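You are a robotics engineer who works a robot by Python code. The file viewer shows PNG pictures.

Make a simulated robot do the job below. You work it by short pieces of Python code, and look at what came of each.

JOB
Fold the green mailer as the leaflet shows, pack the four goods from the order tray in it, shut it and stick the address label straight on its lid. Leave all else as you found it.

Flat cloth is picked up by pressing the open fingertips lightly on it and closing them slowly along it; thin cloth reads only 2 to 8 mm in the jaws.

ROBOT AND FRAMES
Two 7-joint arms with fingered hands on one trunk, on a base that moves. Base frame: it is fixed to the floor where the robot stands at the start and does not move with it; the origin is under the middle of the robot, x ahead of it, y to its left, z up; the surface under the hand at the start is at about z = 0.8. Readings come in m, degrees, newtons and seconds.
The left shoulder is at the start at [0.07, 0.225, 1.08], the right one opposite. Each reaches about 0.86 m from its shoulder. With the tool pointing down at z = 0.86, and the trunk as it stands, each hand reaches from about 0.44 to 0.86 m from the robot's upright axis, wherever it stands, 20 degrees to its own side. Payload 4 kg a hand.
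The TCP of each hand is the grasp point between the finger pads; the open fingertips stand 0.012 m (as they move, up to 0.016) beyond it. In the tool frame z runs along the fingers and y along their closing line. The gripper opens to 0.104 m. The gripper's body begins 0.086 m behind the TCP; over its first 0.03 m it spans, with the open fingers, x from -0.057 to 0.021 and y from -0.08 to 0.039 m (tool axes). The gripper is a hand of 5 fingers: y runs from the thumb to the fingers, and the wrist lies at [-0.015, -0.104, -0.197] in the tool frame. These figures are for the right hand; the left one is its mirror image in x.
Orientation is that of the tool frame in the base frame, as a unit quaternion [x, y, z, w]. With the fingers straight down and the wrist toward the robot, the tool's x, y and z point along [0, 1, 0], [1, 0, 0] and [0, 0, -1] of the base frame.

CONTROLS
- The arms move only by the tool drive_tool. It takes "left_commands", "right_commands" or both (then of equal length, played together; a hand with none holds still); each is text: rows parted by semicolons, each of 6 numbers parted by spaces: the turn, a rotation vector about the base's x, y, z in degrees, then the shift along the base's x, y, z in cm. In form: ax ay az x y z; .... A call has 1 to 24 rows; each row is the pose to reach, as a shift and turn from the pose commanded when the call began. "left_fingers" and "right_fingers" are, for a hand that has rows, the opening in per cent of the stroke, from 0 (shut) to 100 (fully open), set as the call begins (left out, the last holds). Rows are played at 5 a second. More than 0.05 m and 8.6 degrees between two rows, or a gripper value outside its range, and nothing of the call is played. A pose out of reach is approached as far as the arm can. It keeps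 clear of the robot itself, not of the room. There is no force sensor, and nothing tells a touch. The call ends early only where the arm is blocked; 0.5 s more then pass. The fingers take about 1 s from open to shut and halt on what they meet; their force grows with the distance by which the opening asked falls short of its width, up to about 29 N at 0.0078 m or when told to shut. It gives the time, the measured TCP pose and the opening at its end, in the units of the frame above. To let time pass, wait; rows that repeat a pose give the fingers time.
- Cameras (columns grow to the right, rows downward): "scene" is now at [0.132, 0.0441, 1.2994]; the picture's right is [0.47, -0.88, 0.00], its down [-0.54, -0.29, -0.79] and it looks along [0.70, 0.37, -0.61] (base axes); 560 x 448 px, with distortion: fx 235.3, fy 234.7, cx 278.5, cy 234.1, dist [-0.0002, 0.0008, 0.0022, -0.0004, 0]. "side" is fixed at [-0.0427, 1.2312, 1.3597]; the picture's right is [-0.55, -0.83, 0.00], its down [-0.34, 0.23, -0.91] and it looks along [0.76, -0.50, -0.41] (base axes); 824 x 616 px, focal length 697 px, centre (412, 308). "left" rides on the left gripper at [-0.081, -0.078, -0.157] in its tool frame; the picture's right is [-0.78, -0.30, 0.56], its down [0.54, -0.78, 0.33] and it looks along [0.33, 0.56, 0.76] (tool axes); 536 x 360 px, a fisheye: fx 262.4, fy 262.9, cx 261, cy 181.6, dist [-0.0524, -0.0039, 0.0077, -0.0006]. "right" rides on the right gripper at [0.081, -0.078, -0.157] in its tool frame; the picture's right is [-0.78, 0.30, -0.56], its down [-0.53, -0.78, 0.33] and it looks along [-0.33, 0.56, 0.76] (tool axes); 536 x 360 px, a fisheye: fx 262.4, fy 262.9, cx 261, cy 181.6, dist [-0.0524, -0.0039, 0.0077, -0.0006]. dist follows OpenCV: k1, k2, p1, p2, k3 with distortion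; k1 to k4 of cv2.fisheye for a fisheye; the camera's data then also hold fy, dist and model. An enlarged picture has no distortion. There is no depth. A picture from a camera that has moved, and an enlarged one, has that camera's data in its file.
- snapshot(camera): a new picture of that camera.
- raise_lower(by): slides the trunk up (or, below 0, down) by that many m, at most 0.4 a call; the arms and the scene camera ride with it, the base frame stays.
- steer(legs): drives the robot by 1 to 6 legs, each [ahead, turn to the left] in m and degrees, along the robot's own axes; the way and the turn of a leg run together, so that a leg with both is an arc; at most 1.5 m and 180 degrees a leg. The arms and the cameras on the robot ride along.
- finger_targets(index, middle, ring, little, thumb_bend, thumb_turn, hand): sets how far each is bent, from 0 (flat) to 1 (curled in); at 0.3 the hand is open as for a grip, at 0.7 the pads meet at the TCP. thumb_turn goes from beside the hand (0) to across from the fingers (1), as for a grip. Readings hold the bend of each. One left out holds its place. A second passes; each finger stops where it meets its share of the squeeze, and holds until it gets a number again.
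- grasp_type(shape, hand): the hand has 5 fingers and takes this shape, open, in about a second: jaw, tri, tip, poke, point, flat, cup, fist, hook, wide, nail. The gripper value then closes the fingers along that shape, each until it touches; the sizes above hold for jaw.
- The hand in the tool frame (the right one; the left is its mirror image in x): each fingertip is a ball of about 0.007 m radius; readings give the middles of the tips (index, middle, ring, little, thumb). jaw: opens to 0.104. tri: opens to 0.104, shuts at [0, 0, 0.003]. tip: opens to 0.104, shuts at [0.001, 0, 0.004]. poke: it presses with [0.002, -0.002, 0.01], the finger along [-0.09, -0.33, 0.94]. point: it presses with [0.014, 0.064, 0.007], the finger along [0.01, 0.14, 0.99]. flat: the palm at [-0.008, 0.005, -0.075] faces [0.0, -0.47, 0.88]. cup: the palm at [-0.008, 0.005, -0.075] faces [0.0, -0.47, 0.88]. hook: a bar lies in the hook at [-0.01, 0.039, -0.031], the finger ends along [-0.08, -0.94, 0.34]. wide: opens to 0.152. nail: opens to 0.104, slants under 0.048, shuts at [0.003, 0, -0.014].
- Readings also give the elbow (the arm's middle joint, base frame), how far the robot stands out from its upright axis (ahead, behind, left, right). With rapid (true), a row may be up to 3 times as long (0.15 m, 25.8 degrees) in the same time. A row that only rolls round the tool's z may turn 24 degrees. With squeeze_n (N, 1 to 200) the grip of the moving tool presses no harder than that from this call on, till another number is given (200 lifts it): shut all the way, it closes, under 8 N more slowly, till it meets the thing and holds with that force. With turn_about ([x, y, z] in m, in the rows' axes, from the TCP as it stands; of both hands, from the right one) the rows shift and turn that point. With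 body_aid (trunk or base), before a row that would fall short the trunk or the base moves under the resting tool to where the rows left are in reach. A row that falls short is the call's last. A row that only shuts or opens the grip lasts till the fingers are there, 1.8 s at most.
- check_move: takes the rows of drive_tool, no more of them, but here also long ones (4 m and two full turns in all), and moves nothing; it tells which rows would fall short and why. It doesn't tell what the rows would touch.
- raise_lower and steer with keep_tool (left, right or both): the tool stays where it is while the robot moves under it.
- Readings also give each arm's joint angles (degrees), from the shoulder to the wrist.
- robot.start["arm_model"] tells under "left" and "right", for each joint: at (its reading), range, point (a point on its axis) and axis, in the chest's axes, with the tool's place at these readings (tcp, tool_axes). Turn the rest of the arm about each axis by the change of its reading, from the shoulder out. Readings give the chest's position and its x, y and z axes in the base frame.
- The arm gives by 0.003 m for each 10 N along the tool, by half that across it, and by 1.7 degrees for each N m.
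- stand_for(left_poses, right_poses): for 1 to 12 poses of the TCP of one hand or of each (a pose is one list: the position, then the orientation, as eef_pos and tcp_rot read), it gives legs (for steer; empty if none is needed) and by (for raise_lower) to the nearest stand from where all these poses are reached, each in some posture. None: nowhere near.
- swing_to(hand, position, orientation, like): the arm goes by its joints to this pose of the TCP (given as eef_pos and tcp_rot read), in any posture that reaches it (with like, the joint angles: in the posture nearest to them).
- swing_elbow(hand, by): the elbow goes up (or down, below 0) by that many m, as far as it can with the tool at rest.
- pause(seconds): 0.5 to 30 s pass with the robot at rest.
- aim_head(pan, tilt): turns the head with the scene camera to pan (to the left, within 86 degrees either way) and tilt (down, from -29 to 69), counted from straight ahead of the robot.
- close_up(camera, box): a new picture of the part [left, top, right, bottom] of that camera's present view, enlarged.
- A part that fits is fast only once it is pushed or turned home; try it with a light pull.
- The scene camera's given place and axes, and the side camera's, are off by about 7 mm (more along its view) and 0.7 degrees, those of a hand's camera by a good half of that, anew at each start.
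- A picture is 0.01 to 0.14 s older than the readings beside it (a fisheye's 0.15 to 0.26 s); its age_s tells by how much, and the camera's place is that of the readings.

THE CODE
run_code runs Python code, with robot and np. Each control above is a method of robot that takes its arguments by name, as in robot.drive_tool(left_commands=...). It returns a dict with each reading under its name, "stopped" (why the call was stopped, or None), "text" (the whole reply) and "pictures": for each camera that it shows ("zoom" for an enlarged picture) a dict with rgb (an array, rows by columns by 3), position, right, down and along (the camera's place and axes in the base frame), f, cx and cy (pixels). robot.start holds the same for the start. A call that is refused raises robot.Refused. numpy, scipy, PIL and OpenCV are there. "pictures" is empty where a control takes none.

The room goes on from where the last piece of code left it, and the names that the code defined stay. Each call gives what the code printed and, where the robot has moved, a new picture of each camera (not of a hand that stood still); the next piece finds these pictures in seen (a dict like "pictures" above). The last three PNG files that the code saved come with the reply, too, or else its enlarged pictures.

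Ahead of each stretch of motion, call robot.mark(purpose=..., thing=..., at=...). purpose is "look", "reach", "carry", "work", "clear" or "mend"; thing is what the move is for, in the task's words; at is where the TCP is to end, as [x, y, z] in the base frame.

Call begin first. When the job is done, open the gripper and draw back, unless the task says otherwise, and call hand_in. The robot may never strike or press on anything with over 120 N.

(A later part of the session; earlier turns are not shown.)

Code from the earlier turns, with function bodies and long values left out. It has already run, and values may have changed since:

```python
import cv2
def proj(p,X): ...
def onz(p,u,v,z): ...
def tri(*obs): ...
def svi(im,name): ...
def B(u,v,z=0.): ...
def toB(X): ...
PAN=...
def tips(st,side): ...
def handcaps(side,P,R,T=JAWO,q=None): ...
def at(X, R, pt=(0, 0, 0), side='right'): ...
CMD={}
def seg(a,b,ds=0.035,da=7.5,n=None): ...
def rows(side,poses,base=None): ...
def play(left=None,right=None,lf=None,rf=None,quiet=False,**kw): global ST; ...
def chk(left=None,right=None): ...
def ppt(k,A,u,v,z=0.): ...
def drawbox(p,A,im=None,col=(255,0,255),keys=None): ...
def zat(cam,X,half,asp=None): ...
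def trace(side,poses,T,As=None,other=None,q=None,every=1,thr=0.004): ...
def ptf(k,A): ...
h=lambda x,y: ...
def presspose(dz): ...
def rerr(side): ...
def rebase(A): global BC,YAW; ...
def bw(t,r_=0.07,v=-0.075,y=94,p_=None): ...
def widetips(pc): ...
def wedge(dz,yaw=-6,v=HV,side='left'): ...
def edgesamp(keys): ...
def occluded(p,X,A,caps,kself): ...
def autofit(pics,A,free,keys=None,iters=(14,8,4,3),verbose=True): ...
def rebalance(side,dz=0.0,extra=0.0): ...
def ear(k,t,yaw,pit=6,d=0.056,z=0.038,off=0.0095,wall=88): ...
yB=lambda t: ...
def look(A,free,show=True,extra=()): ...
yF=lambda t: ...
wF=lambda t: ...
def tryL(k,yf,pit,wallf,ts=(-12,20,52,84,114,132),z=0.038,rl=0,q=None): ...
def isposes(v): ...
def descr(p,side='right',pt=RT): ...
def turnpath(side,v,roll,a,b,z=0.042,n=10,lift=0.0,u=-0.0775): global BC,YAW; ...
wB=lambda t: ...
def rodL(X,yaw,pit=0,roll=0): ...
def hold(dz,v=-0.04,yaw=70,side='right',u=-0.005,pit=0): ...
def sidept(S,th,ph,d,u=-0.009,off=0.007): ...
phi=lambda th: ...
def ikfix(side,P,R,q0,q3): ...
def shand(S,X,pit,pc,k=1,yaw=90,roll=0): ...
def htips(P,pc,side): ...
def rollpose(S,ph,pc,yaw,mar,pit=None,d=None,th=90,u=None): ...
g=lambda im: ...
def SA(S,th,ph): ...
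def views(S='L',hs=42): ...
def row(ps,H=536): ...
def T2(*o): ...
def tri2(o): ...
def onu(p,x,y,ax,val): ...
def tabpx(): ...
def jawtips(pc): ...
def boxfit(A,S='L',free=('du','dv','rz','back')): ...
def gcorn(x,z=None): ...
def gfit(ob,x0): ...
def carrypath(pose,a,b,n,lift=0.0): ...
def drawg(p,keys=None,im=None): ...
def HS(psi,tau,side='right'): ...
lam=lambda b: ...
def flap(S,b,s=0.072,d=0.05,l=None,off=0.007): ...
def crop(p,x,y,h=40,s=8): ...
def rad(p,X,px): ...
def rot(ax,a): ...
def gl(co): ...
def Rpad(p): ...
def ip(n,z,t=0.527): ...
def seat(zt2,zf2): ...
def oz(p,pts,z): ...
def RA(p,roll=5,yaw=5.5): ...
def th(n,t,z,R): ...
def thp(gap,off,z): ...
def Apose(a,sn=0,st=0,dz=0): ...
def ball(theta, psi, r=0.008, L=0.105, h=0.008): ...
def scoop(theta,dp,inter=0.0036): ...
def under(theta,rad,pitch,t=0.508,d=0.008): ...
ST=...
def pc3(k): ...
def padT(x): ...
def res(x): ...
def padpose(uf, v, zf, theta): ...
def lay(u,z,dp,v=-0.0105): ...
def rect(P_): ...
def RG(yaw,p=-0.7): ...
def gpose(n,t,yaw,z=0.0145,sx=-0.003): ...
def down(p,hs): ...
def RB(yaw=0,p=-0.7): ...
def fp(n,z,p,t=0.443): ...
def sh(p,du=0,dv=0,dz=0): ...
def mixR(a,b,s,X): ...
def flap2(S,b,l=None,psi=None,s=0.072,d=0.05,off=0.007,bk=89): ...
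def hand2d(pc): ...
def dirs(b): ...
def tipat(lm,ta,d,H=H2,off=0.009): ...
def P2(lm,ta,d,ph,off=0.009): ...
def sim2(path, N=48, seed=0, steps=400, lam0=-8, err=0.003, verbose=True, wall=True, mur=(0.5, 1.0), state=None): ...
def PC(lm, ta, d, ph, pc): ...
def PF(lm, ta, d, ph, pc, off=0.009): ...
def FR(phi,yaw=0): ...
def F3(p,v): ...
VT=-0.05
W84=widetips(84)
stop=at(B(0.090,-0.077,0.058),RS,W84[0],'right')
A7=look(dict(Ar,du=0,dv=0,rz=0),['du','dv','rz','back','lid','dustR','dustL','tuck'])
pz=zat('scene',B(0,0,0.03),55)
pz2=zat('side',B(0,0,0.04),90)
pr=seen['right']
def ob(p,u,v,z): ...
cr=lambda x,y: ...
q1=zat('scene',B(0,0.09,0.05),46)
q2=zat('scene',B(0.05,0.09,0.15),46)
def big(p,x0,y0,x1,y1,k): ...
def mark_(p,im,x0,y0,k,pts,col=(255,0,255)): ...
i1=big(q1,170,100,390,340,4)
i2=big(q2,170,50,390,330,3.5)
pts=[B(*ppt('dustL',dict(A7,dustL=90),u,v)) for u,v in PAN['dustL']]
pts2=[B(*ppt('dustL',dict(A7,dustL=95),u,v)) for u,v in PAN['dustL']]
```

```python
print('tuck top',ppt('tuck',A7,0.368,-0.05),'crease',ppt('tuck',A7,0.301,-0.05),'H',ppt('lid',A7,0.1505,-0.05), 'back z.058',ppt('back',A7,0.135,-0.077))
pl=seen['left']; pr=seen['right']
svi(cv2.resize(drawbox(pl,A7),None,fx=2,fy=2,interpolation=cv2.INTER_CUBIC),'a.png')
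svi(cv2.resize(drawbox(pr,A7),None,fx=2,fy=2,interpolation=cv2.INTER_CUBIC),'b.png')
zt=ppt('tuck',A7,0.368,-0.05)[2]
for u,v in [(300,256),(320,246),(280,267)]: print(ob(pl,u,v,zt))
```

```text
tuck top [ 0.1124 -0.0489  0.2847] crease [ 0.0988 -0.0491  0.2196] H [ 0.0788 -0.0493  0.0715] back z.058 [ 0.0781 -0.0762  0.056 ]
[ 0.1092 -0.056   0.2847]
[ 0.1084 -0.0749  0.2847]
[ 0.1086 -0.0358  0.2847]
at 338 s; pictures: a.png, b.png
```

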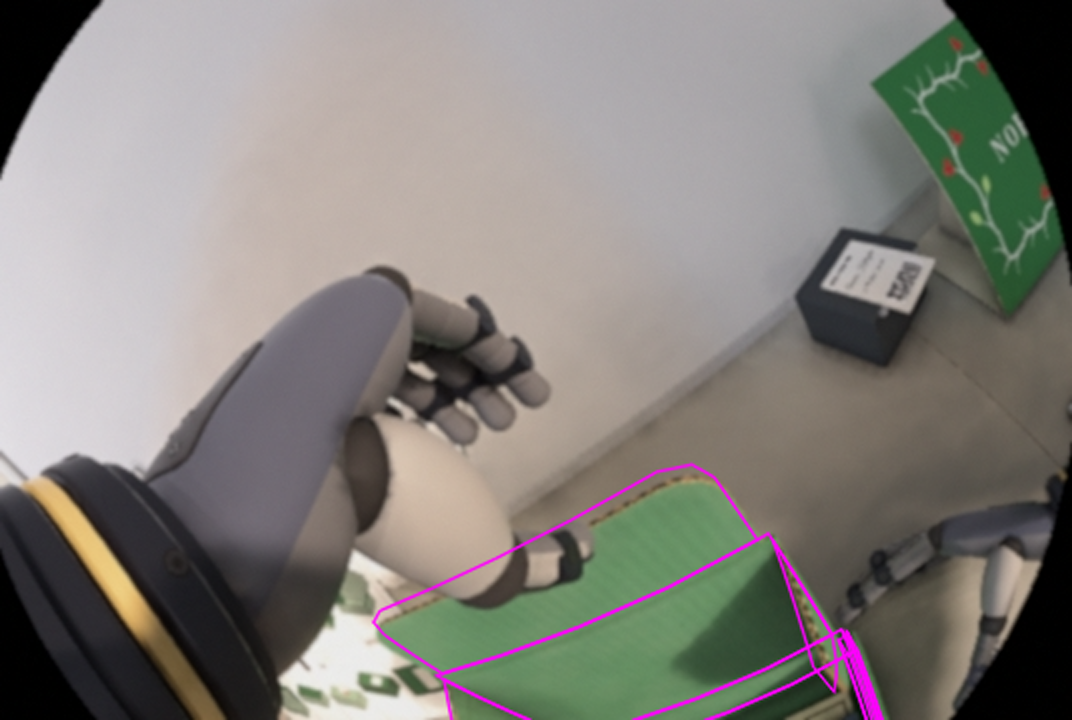

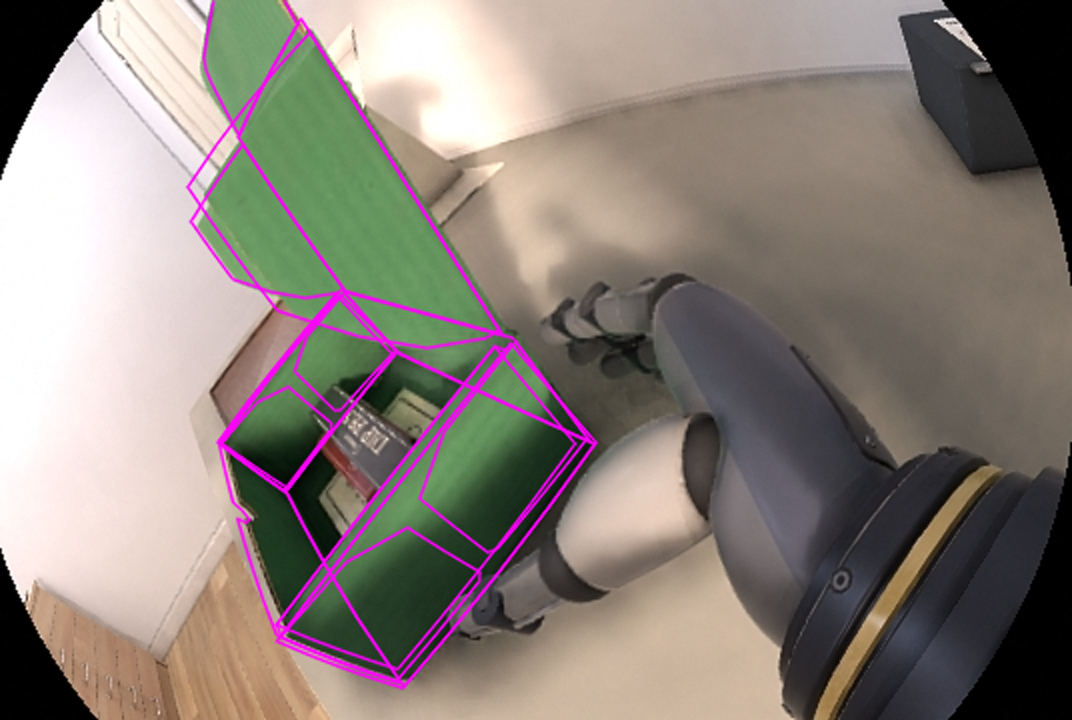

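```python
H2=np.array([0.0795,0.0705])
def tipat(lm,ta,d,H=None,off=0.009):
    H=H2 if H is None else H
    t1,_=dirs(lm); t2,n2=dirs(lm+ta); return H+0.151*t1+d*t2+off*n2
gp=F3(PC(-7.5,-2,0.047,66,14),VT); print(toB(gp[0]))
Lp=seg(CMD['left'],gp,n=3)
Rp=[sh(stop,0.014,-0.02,0.001),sh(stop,0.007,-0.007,0),stop]
trace('right',Rp,W84,A7,thr=0.01)
robot.mark(purpose='reach',thing='tuck of the green mailer',at=[float(x) for x in gp[0]])
r=play(Lp,Rp,lf=14,rf=84)
r=play([gp],None,lf=0)
A8=look(dict(A7,tuck=8,lid=-7),['du','dv','rz','back','lid','tuck'])
```

```text
[ 0.1055 -0.05    0.2698]
0 [ 49  25 -46  41 128 -62 -19]   {}
1 [ 48  25 -46  45 127 -60 -18]   {'back': ('f0b', 7.7)}
2 [ 47  26 -46  48 127 -58 -16]   {'back': ('f0b', 0.7), 'lid': ('f0b', 4.6), 'earBR': ('f0a', 7.0), 'dustR': ('f0b', 7.1), 'outR': ('f0a', 7.2)}
left B [ 0.1068 -0.0506  0.2687] err mm [ 1.2 -0.6 -1.1] ang 0.3 w 0.0222 q [ 74   4 -60  76  16 -75  53] bend [0.65, 0.62, 0.62, 0.62, 0.62, 1.0]
right B [ 0.0264 -0.107   0.0527] err mm [ 0.2 -0.9  1.4] ang 0.2 w 0.1287 q [ 47  27 -48  50 128 -57 -16] bend [0.24, 0.23, 0.22, 0.16, 0.0, 1.0]
left B [ 0.1063 -0.0498  0.2708] err mm [0.8 0.2 1. ] ang 0.5 w 0.0026 q [ 74   4 -60  76  16 -75  53] bend [0.7, 0.71, 0.7, 0.68, 0.67, 1.0]
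n [45, 64] med 0.46 {'front': 90.0, 'back': 88.2, 'earBR': 90.0, 'earFR': 90.0, 'earBL': 90.0, 'earFL': 90.0, 'lid': -6.2, 'outL': 90.0, 'stripL': 90.0, 'inL': 90.0, 'outR': 90.0, 'stripR': 90.0, 'inR': 90.0, 'dustR': 94.4, 'dustL': 93.0, 'tuck': 1.3, 'du': -0.6, 'dv': 0.1, 'rz': 0.4}
at 340 s; pictures: scene, right, left, side, a.png, b.png
```

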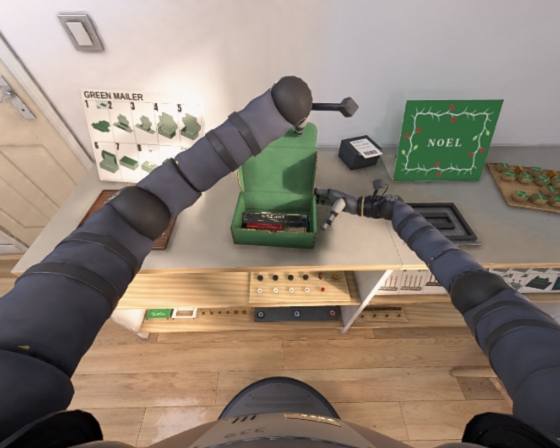

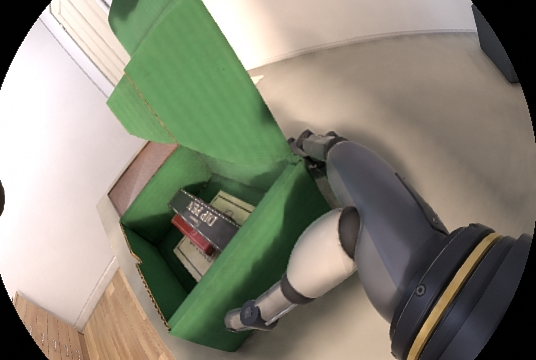

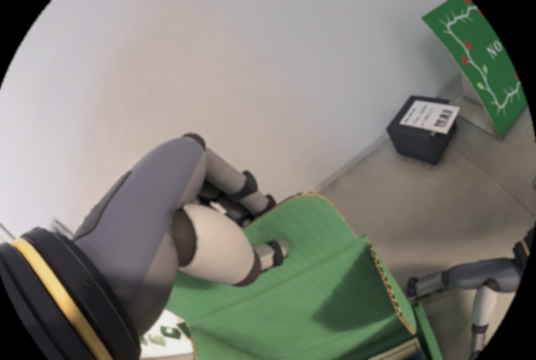

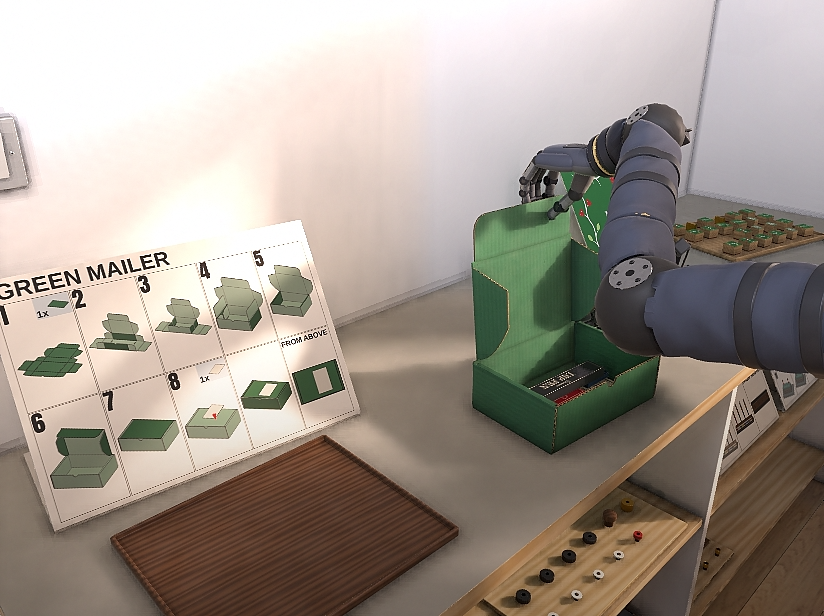

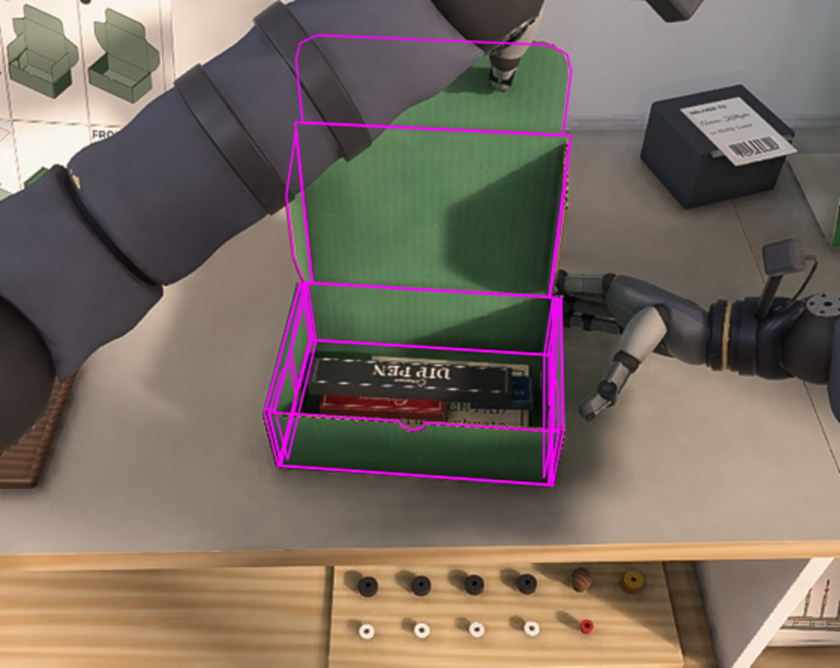

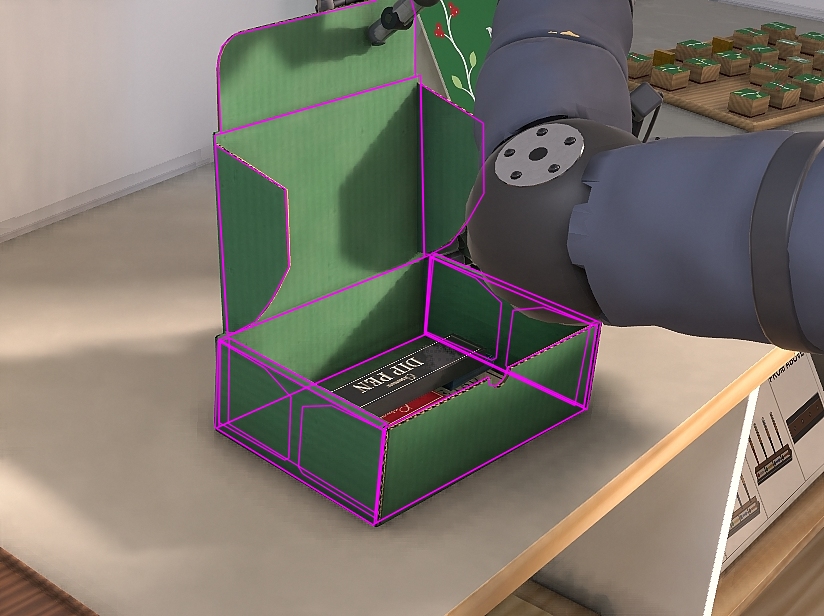

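```python
d=0.047
fold=[(-9,8,58),(-9.5,18,50),(-10,30,42),(-10,44,34),(-10,58,27),(-10,72,22),(-9,83,19),(-7,91,18)]
Lp=[F3(PC(l,t,d,p,0),VT) for l,t,p in fold]
path=[PC(-7.5,-2,0.09,66,14),PC(-7.5,-2,d,66,14),PC(-7.5,-2,d,66,-1),PC(-7.5,-2,d,66,-1)]+[PC(l,t,d,p,-1) for l,t,p in fold]
o=sim2(path,lam0=-7.5)
trace('left',Lp,widetips(0),[dict(A8,back=88,lid=l+2,tuck=t) for l,t,p in fold],thr=0.01)
print(robot.check_move(left_commands=rows('left',Lp))['text'][:200]) if False else chk(Lp,None)
```

```text
1 [0.106, 0.27, 66.0, 14.0] lam -8/-8/-7 tau -5/-2/-0 d 53/57/60 Fu -1/0/0 Fz -0/0/0 {'edge': 1}
2 [0.106, 0.27, 66.0, -1.0] lam -11/-10/-8 tau 3/8/10 d 47/50/53 Fu 1/2/3 Fz -0/3/6 {'tip': 20, 'edge': 10, 'th': 27}
3 [0.106, 0.27, 66.0, -1.0] lam -11/-10/-9 tau 4/8/11 d 47/50/53 Fu 1/2/3 Fz 1/4/6 {'tip': 20, 'edge': 10, 'th': 27}
4 [0.102, 0.27, 58.0, -1.0] lam -11/-10/-9 tau 10/13/15 d 47/50/53 Fu 2/3/3 Fz 1/5/7 {'tip': 18, 'edge': 15, 'th': 31}
5 [0.095, 0.269, 50.0, -1.0] lam -11/-10/-9 tau 17/20/22 d 47/50/53 Fu 2/2/3 Fz -3/2/4 {'tip': 19, 'edge': 16, 'th': 32}
6 [0.087, 0.266, 42.0, -1.0] lam -11/-10/-9 tau 27/30/31 d 46/49/52 Fu 1/2/2 Fz -9/-4/0 {'tip': 21, 'edge': 14, 'th': 30}
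7 [0.077, 0.26, 34.0, -1.0] lam -11/-9/-8 tau 40/42/43 d 44/48/51 Fu 0/1/2 Fz -12/-8/-3 {'tip': 23, 'edge': 8, 'th': 24}
8 [0.068, 0.252, 27.0, -1.0] lam -11/-9/-8 tau 54/56/58 d 44/47/50 Fu 0/1/1 Fz -11/-10/-7 {'tip': 22, 'edge': 1, 'th': 17}
9 [0.061, 0.243, 22.0, -1.0] lam -11/-10/-8 tau 68/70/73 d 43/46/49 Fu 1/1/1 Fz -11/-10/-8 {'tip': 22, 'th': 15}
10 [0.055, 0.234, 19.0, -1.0] lam -10/-9/-7 tau 79/82/85 d 42/46/49 Fu 1/1/1 Fz -11/-10/-8 {'tip': 23, 'th': 14}
11 [0.048, 0.226, 18.0, -1.0] lam -9/-7/-5 tau 87/90/93 d 42/45/48 Fu 0/1/1 Fz -14/-11/-8 {'tip': 29, 'th': 15, 'eth': 5}
0 [ 71   7 -62  82   7 -73  58]   {'tuck': ('f3b', -8.0)}
1 [ 67   9 -64  87  -3 -71  64]   {'tuck': ('f3b', -7.7)}
2 [ 64  11 -66  91 -14 -69  70]   {'tuck': ('f3b', -6.4)}
3 [ 60  12 -69  93 -26 -67  76]   {'tuck': ('f3b', -4.5)}
4 [ 57  13 -72  94 -38 -66  83]   {'tuck': ('thb', -3.9)}
5 [ 55  14 -74  93 -47 -66  89]   {'tuck': ('thb', -3.6)}
6 [ 54  14 -76  92 -53 -67  93]   {'tuck': ('thb', -3.6)}
7 [ 53  14 -77  92 -55 -68  95]   {'tuck': ('thb', -3.7)}
every row is in reach
left fingertips at the last pose, as now bent (base frame): [[0.645, 0.472, 1.033], [0.644, 0.488, 1.033], [0.641, 0.506, 1.034], [0.63, 0.519, 1.044], [0.64, 0.478, 1.021]]
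at 340 s; pictures: scene, side
```

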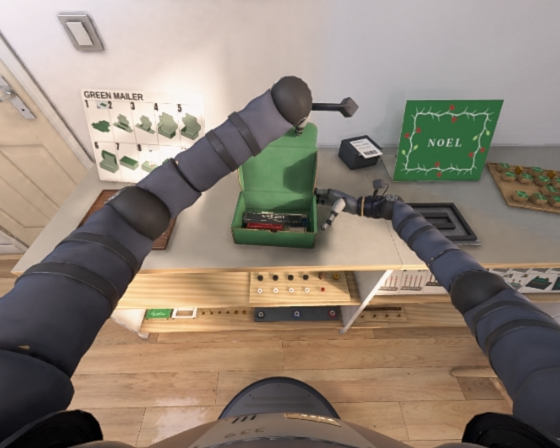

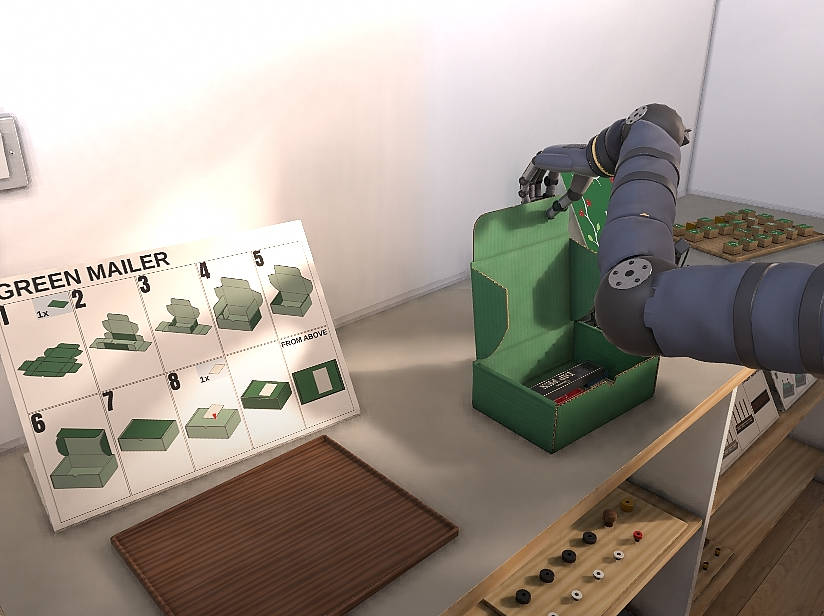

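```python
robot.mark(purpose='work',thing='tuck of the green mailer',at=[float(x) for x in Lp[-1][0]])
r=play(Lp,None)
A9=look(dict(A8,tuck=89,lid=-5),['du','dv','rz','back','lid','tuck'])
```

```text
left B [ 0.0456 -0.0515  0.2313] err mm [-2.2 -1.5  4.9] ang 0.9 w 0.0002 q [ 52  14 -76  92 -56 -67  94] bend [0.71, 0.71, 0.71, 0.7, 0.69, 1.0]
n [50, 67] med 0.35 {'front': 90.0, 'back': 87.6, 'earBR': 90.0, 'earFR': 90.0, 'earBL': 90.0, 'earFL': 90.0, 'lid': -2.9, 'outL': 90.0, 'stripL': 90.0, 'inL': 90.0, 'outR': 90.0, 'stripR': 90.0, 'inR': 90.0, 'dustR': 94.4, 'dustL': 93.0, 'tuck': 84.0, 'du': -0.6, 'dv': -1.2, 'rz': 1.1}
at 342 s; pictures: scene, left, side, a.png, b.png
```

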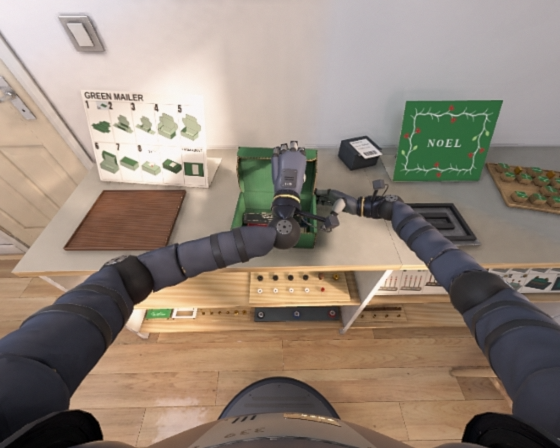

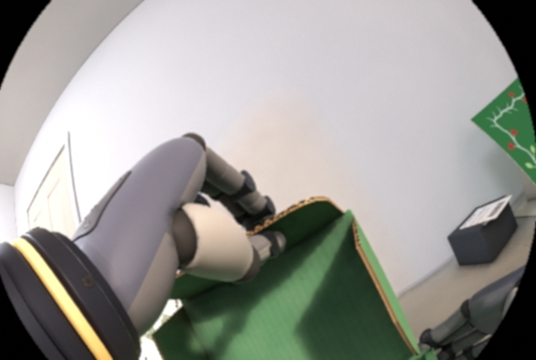

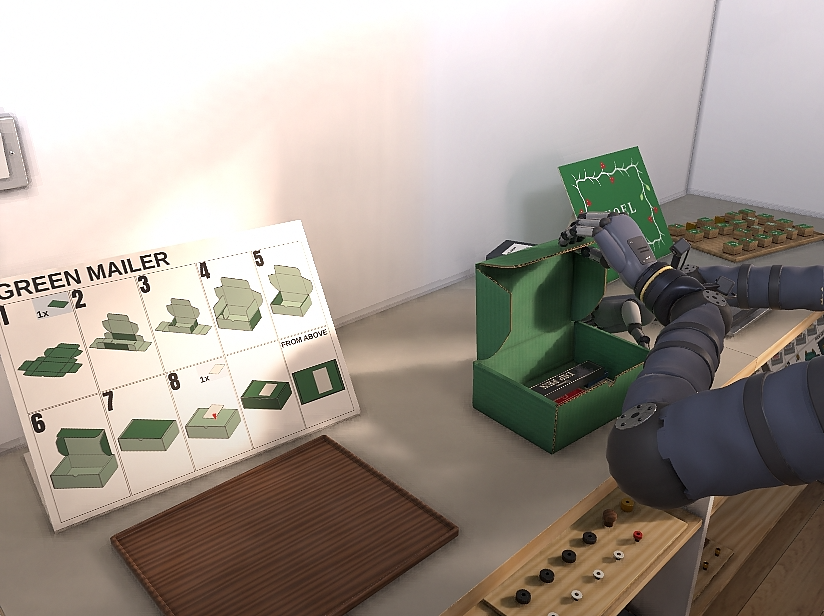

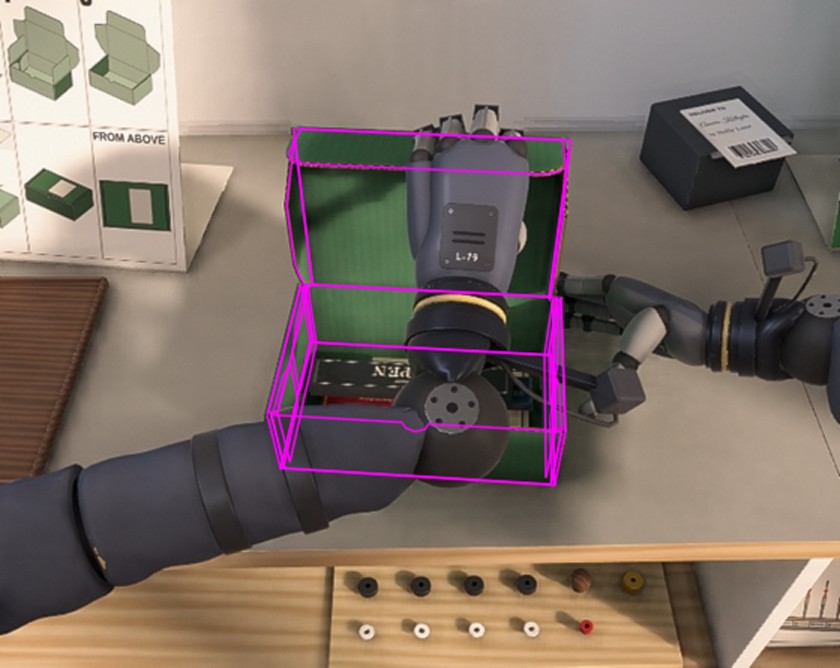

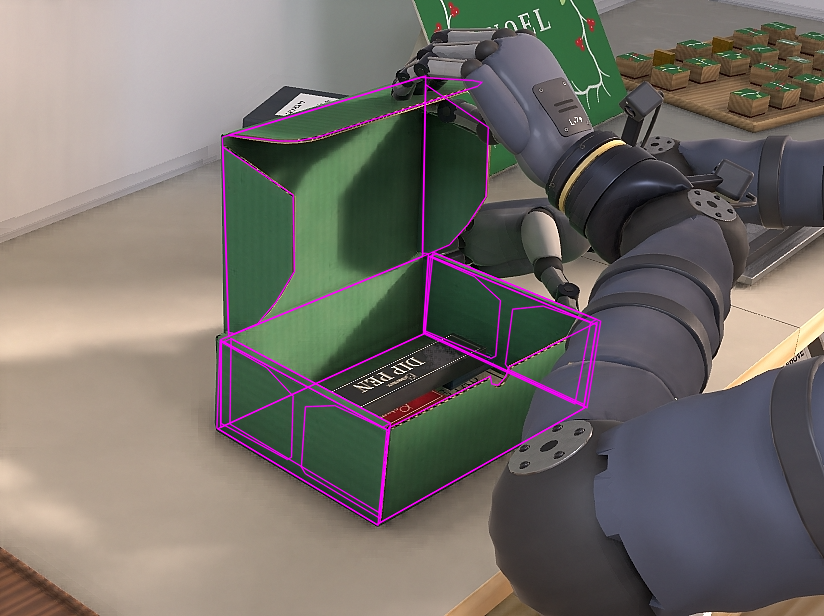

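```python
rebase(A9); A={k:v for k,v in A9.items() if k not in('du','dv','rz')}
ub=B(1,0,0)-B(0,0,0); vb=B(0,1,0)-B(0,0,0)
def ontuck(A_):
    K=ppt('tuck',A_,0.301,0); E=ppt('tuck',A_,0.368,0); t=(E-K)/np.linalg.norm(E-K); n=np.array([t[2],0,-t[0]])
    print('H',ppt('lid',A_,0.1505,0).round(4),'K',K.round(4),'E',E.round(4))
    for x in tips(ST,'left'):
        b=toB(x); print('  tip',b.round(4),'d %.1f off %.1f'%(1e3*(b-K)@t,1e3*(b-K)@n))
ontuck(A)
print(np.array([toB(x) for x in tips(ST,'right')]).round(4))
H2=np.array([0.0785,0.0715])
lead=[(-2,90,0.049,18,11),(4,93,0.048,19,20),(14,94,0.047,20,20),(24,95,0.046,21,20),(34,97,0.045,22,20),(44,100,0.044,23,20),(53,104,0.043,24,20)]
Lp=[F3(PF(l,t,d_,p,pc,off=0.0065),VT) for l,t,d_,p,pc in lead]
for p in Lp: print(toB(p[0]).round(4))
full=lead+[(59,108,0.042,25,20),(64,109,0.041,25,20),(68,107,0.041,25,20),(72,104,0.041,25,20)]
Lf=[F3(PF(l,t,d_,p,pc,off=0.0065),VT) for l,t,d_,p,pc in full]
oc=handcaps('right',*CMD['right'],W84)
trace('left',Lf,widetips(20),[dict(A,back=88,lid=l+2,tuck=t) for l,t,*_ in full],thr=0.012,other=oc)
chk(Lf,None)
print([ (j['range']) for j in robot.start['arm_model']['left']['joints']] if 'joints' in robot.start['arm_model']['left'] else robot.start['arm_model']['left'].keys())
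```

```text
centre n,t [ 0.1467 -0.0013] yaw -5.3
H [0.078  0.     0.0715] K [0.093  0.     0.2186] E [0.0278 0.     0.2316]
  tip [ 0.0491 -0.0558  0.2331] d 45.9 off 5.7
  tip [ 0.0486 -0.0407  0.2346] d 46.6 off 7.0
  tip [ 0.0472 -0.024   0.2349] d 48.1 off 7.0
  tip [ 0.037 -0.009  0.245] d 60.1 off 15.0
  tip [ 0.0448 -0.0517  0.2237] d 48.3 off -4.5
[[ 0.0895 -0.0791  0.0602]
 [ 0.0929 -0.0847  0.0443]
 [ 0.0976 -0.0925  0.0305]
 [ 0.1033 -0.1164  0.0224]
 [-0.0375 -0.139   0.0547]]
[ 0.0262 -0.05    0.2173]
[ 0.0081 -0.05    0.2032]
[-0.0165 -0.05    0.1903]
[-0.0384 -0.05    0.1737]
[-0.0566 -0.05    0.1531]
[-0.0703 -0.05    0.1296]
[-0.0779 -0.05    0.1068]
0 [ 50  14 -77  95 -58 -70  93]  (0.136, 'thb', 'f0a') {'tuck': ('f1b', 5.3)}
1 [ 48  15 -78  97 -58 -72  92]  (0.134, 'tha', 'thb') {'tuck': ('f1b', -1.2)}
2 [ 45  16 -79 101 -59 -75  91]  (0.126, 'thb', 'thb') {'tuck': ('f1b', -1.1)}
3 [ 43  17 -81 103 -61 -77  90]  (0.114, 'thb', 'thb') {'tuck': ('f1b', -1.1)}
4 [ 40  17 -83 104 -63 -78  91]  (0.102, 'thb', 'thb') {'tuck': ('f1b', -1.1)}
5 [ 38  17 -84 103 -65 -79  93]  (0.092, 'thb', 'thb') {'tuck': ('f1b', -1.1)}
6 [ 36  17 -86 101 -66 -80  95]  (0.086, 'thb', 'thb') {'front': ('thb', 5.1), 'tuck': ('f1b', -1.2)}
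7 [ 35  17 -86 100 -66 -80  96]  (0.083, 'thb', 'thb') {'front': ('thb', 0.2), 'tuck': ('f1b', -1.3)}
8 [ 35  17 -87  98 -67 -80  98]  (0.081, 'f0b', 'thb') {'front': ('thb', 2.1), 'tuck': ('f1b', -1.4)}
9 [ 34  17 -87  97 -68 -80  99]  (0.078, 'f0b', 'thb') {'front': ('thb', 5.0), 'tuck': ('f1b', -1.4)}
10 [ 33  17 -88  95 -69 -80 101]  (0.076, 'f0b', 'thb') {'front': ('f1b', -2.2), 'tuck': ('f1b', -1.4)}
every row is in reach
left fingertips at the last pose, as now bent (base frame): [[0.51, 0.462, 0.865], [0.509, 0.477, 0.866], [0.505, 0.494, 0.866], [0.495, 0.508, 0.877], [0.505, 0.466, 0.855]]
dict_keys(['at', 'range', 'point', 'axis', 'slides', 'tcp', 'tool_axes'])
at 342 s; pictures: scene, side
```

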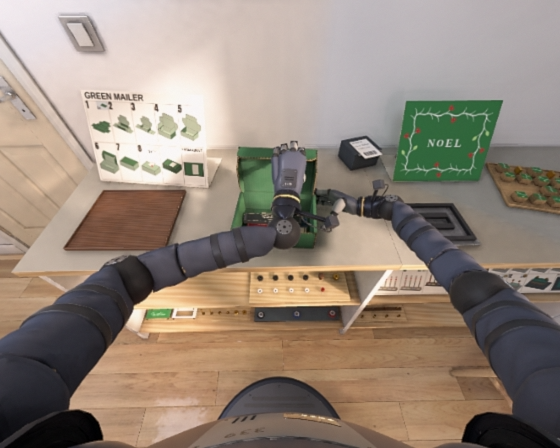

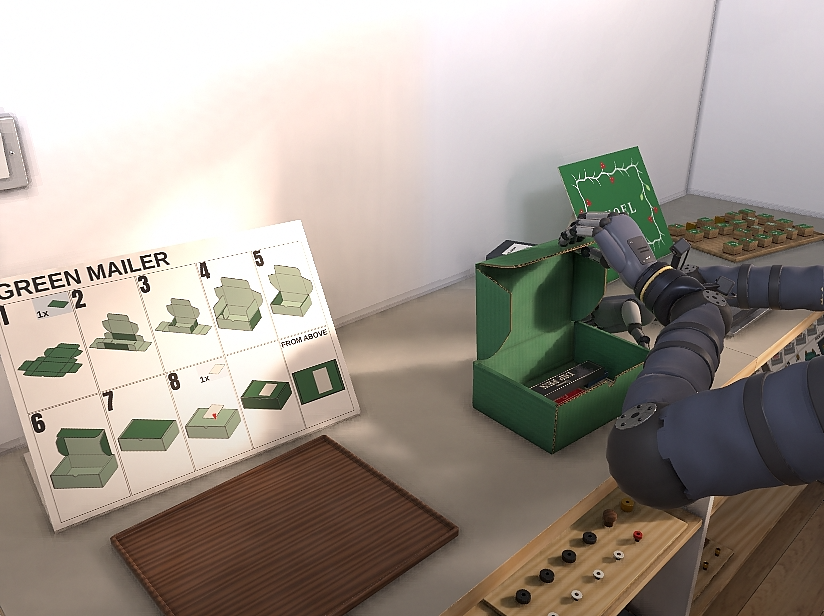

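```python
def PT(lm,ta,d,ph,pc,off,bk=88,v=None):
    A_=dict(A,back=bk,lid=lm+90-bk,tuck=ta)
    K=ppt('tuck',A_,0.301,0); E=ppt('tuck',A_,0.368,0); t=(E-K)/np.linalg.norm(E-K); n=np.array([t[2],0,-t[0]])
    X=K+d*t+off*n; X[1]=(VT if v is None else v)+0.011
    return at(B(*X),FR(ph),widetips(pc)[1],'left'),A_,E
lead=[(-3,89,0.047,18,11,0.005),(3,93,0.047,19,20,0.005),(13,94,0.046,21,20,0.005),(23,95,0.045,23,20,0.0052),(33,97,0.044,26,20,0.0055),(43,100,0.043,29,20,0.006),(52,104,0.042,31,20,0.0065)]
full=lead+[(58,108,0.041,32,20,0.0065),(63,109,0.040,32,20,0.0065),(67,107,0.040,32,20,0.0065),(71,104,0.040,32,20,0.0065)]
res=[PT(*x) for x in full]
for p,A_,E in res: print(toB(p[0]).round(4),'E',E.round(4))
print(toB(CMD['left'][0]))
trace('left',[x[0] for x in res],widetips(20),[x[1] for x in res],thr=0.012,other=oc)
print(robot.start['arm_model']['left']['range'])
```

```text
[ 0.0313 -0.05    0.214 ] E [0.0203 0.     0.2237]
[ 0.0126 -0.05    0.1995] E [0.0051 0.     0.2121]
[-0.0119 -0.05    0.1876] E [-0.0179  0.      0.196 ]
[-0.0338 -0.05    0.1722] E [-0.0376  0.      0.1763]
[-0.0526 -0.05    0.1533] E [-0.0526  0.      0.1527]
[-0.0673 -0.05    0.1316] E [-0.0621  0.      0.1265]
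[-0.076 -0.05   0.11 ] E [-0.0648  0.      0.1018]
[-0.0784 -0.05    0.0952] E [-0.0628  0.      0.0854]
[-0.0806 -0.05    0.0835] E [-0.0623  0.      0.0729]
[-0.0836 -0.05    0.0737] E [-0.0644  0.      0.0632]
[-0.0867 -0.05    0.0638] E [-0.067   0.      0.0533]
[ 0.0475 -0.0497  0.2264]
0 [ 50  14 -77  93 -58 -70  94]  (0.131, 'thb', 'f0b') {'tuck': ('f1b', 0.6)}
1 [ 48  15 -78  96 -59 -72  93]  (0.129, 'thb', 'f0b') {'tuck': ('f1b', -6.0)}
2 [ 45  16 -79 100 -58 -74  90]  (0.125, 'thb', 'thb') {'tuck': ('f1b', -6.0)}
3 [ 43  17 -80 103 -58 -76  89]  (0.113, 'thb', 'thb') {'tuck': ('f1b', -5.8)}
4 [ 41  17 -81 105 -57 -78  88]  (0.101, 'thb', 'thb') {'tuck': ('f1b', -5.5)}
5 [ 39  18 -82 106 -57 -79  87]  (0.093, 'thb', 'thb') {'tuck': ('f1b', -5.0)}
6 [ 37  18 -83 106 -57 -79  88]  (0.087, 'thb', 'thb') {'front': ('thb', 9.2), 'tuck': ('f1b', -4.5)}
7 [ 36  18 -83 104 -57 -79  90]  (0.085, 'thb', 'thb') {'front': ('thb', 1.3), 'tuck': ('f1b', -4.5)}
8 [ 35  18 -84 103 -58 -79  91]  (0.081, 'f0b', 'thb') {'front': ('thb', 3.3), 'tuck': ('f1b', -4.5)}
9 [ 35  17 -85 102 -59 -79  93]  (0.078, 'f0b', 'thb') {'front': ('thb', 6.4), 'tuck': ('f1b', -4.5)}
10 [ 34  17 -85 101 -60 -79  94]  (0.075, 'f0b', 'thb') {'front': ('f1b', 1.1), 'tuck': ('f1b', -4.5)}
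[[-66.0, 170.0], [-23.0, 147.0], [-147.0, 147.0], [2.0, 144.0], [-164.0, 164.0], [-115.0, 115.0], [-172.0, 172.0]]
at 342 s; pictures: none, as the robot has not moved
```

```python
lead=[(-3,89,0.047,18,11,0.005),(3,93,0.047,19,20,0.005),(13,94,0.046,21,20,0.005),(23,95,0.045,23,20,0.0052),(33,96,0.044,26,20,0.0055),(43,98,0.043,29,20,0.006),(52,101,0.042,31,20,0.0065)]
res=[PT(*x) for x in lead]; Lp=[x[0] for x in res]; print(res[-1][2], toB(Lp[-1][0]))
robot.mark(purpose='work',thing='lid of the green mailer',at=[float(x) for x in Lp[-1][0]])
r=play(Lp,None,lf=20)
A10=look(dict(res[-1][1],du=0,dv=0,rz=0),['du','dv','rz','back','lid','tuck'])
ontuck(A10)
```

```text
[-0.068   0.      0.1032] [-0.0779 -0.05    0.1112]
left B [-0.0777 -0.0503  0.1099] err mm [ 0.1 -0.3 -1.3] ang 0.7 w 0.0308 q [ 36  18 -83 106 -58 -79  88] bend [0.59, 0.59, 0.58, 0.58, 0.58, 1.0]
n [30, 36] med 0.69 {'front': 90.0, 'back': 86.5, 'earBR': 90.0, 'earFR': 90.0, 'earBL': 90.0, 'earFL': 90.0, 'lid': 54.2, 'outL': 90.0, 'stripL': 90.0, 'inL': 90.0, 'outR': 90.0, 'stripR': 90.0, 'inR': 90.0, 'dustR': 94.4, 'dustL': 93.0, 'tuck': 110.3, 'du': 1.1, 'dv': 2.6, 'rz': 1.0}
H [0.0806 0.004  0.07  ] K [-0.0326  0.002   0.1652] E [-0.0542  0.0016  0.1023]
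  tip [-0.0628 -0.0562  0.127 ] d 46.3 off 16.1
  tip [-0.0636 -0.0388  0.1257] d 47.6 off 16.5
  tip [-0.0658 -0.0223  0.1307] d 43.6 off 20.2
  tip [-0.0757 -0.0081  0.1378] d 40.0 off 31.8
  tip [-0.087  -0.0498  0.0883] d 90.7 off 26.4
at 345 s; pictures: scene, left, side, a.png, b.png
```

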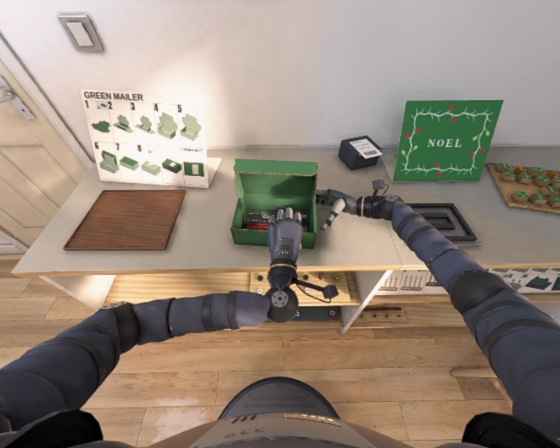

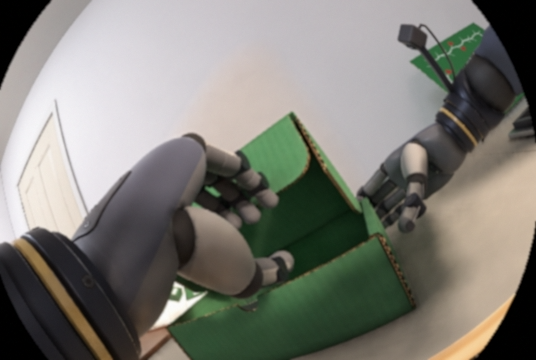

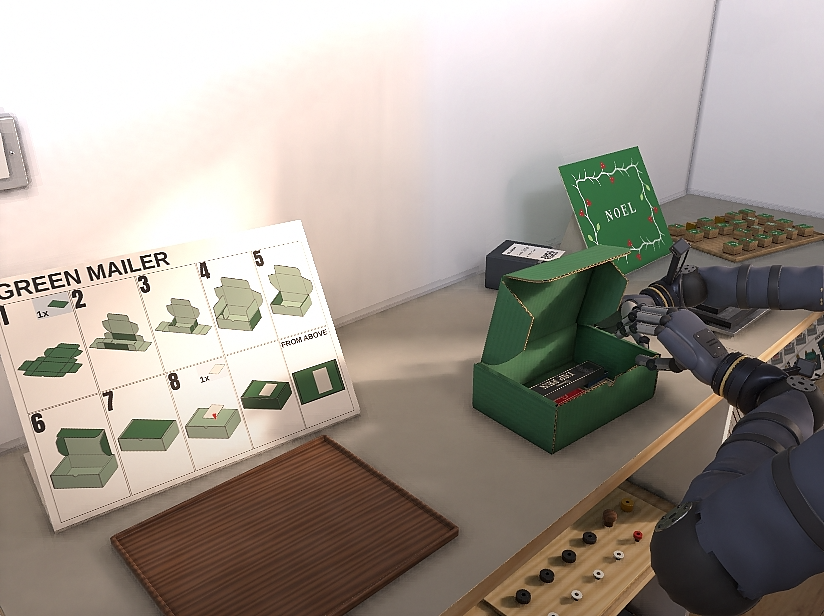

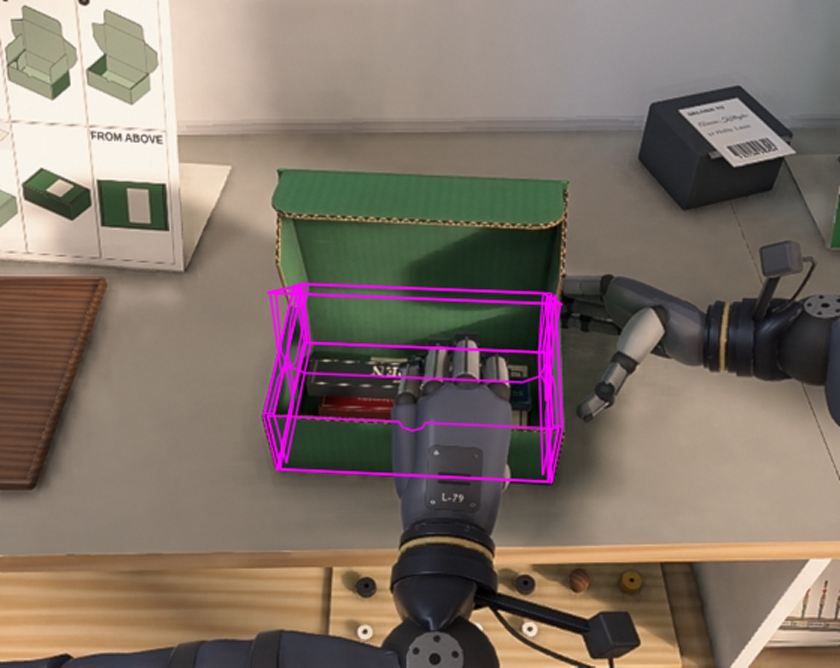

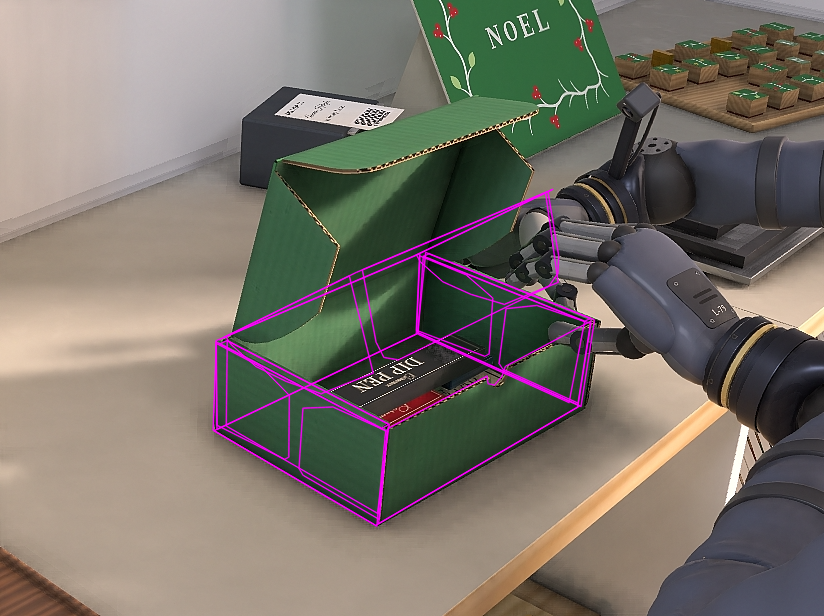

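```python
A10=look(dict(A,du=0,dv=0,rz=0,lid=16,tuck=66),['du','dv','rz','back','lid','tuck','dustL','dustR'])
ontuck(A10)
```

```text
n [69, 82] med 0.6 {'front': 90.0, 'back': 95.2, 'earBR': 90.0, 'earFR': 90.0, 'earBL': 90.0, 'earFL': 90.0, 'lid': 6.3, 'outL': 90.0, 'stripL': 90.0, 'inL': 90.0, 'outR': 90.0, 'stripR': 90.0, 'inR': 90.0, 'dustR': 92.8, 'dustL': 94.6, 'tuck': 69.5, 'du': 1.3, 'dv': 1.4, 'rz': -0.2}
H [0.0696 0.0012 0.0708] K [0.041  0.0013 0.216 ] E [-0.0246  0.0015  0.2264]
  tip [-0.0628 -0.0562  0.127 ] d 88.4 off -104.2
  tip [-0.0636 -0.0388  0.1257] d 89.1 off -105.5
  tip [-0.0658 -0.0223  0.1307] d 92.1 off -101.0
  tip [-0.0757 -0.0081  0.1378] d 103.0 off -95.5
  tip [-0.087  -0.0498  0.0883] d 106.3 off -146.1
at 345 s; pictures: a.png, b.png
```

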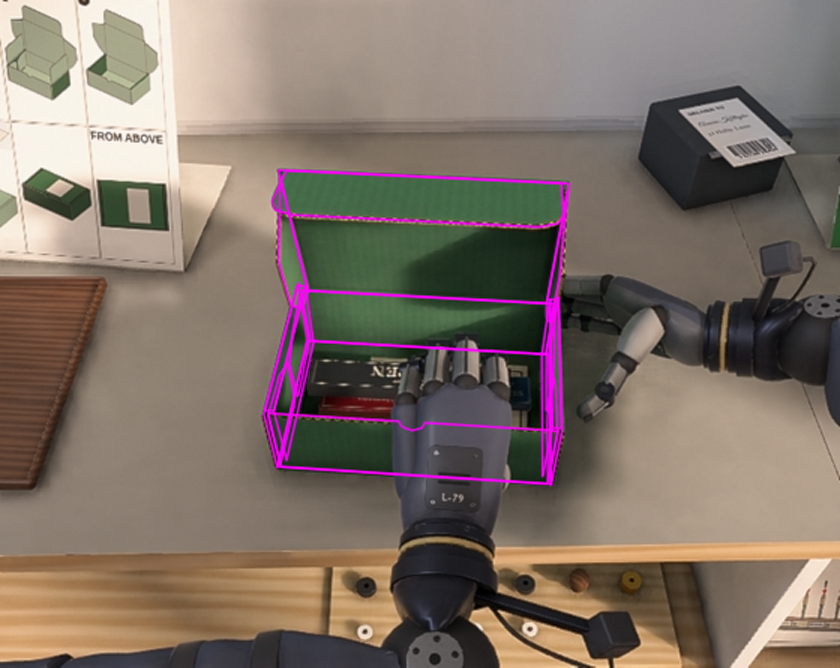

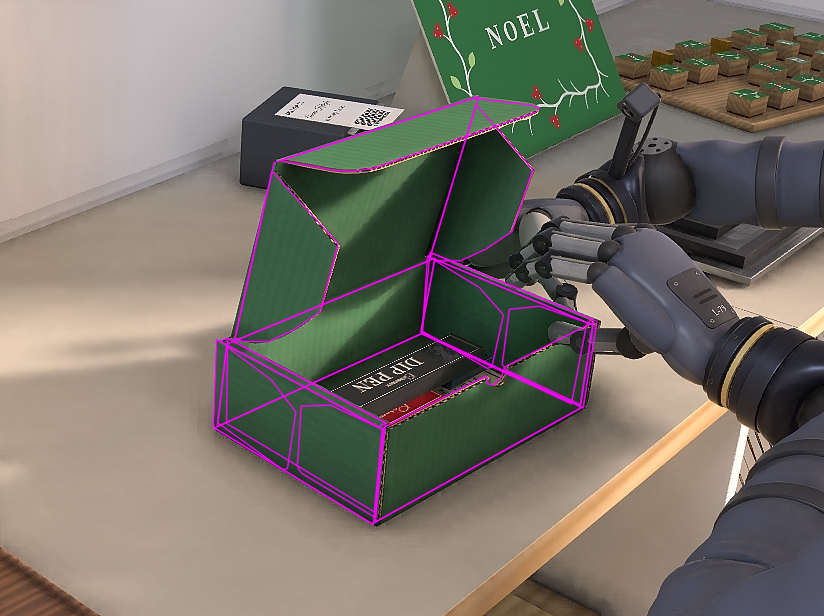

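```python
qL=zat('scene',B(0.02,0.11,0.11),40); qR=zat('scene',B(0.02,-0.11,0.11),40)
a=big(qL,200,60,360,400,2.6); b=big(qR,200,60,360,400,2.6)
svi(np.hstack([a,b]),'a.png')
qs=zat('side',B(0.05,0.11,0.09),50); qs2=zat('side',B(0.05,-0.11,0.09),50)
svi(np.hstack([g(qs['rgb']),g(qs2['rgb'])]),'b.png')
pr=robot.snapshot(camera='right')['pictures']['right']
qr=robot.close_up(camera='right',box=[170,70,350,210])['pictures']['zoom']
svi(cv2.resize(g(qr['rgb']),None,fx=2,fy=2,interpolation=cv2.INTER_CUBIC),'c.png')
```

```text
at 345 s; pictures: a.png, b.png, c.png
```

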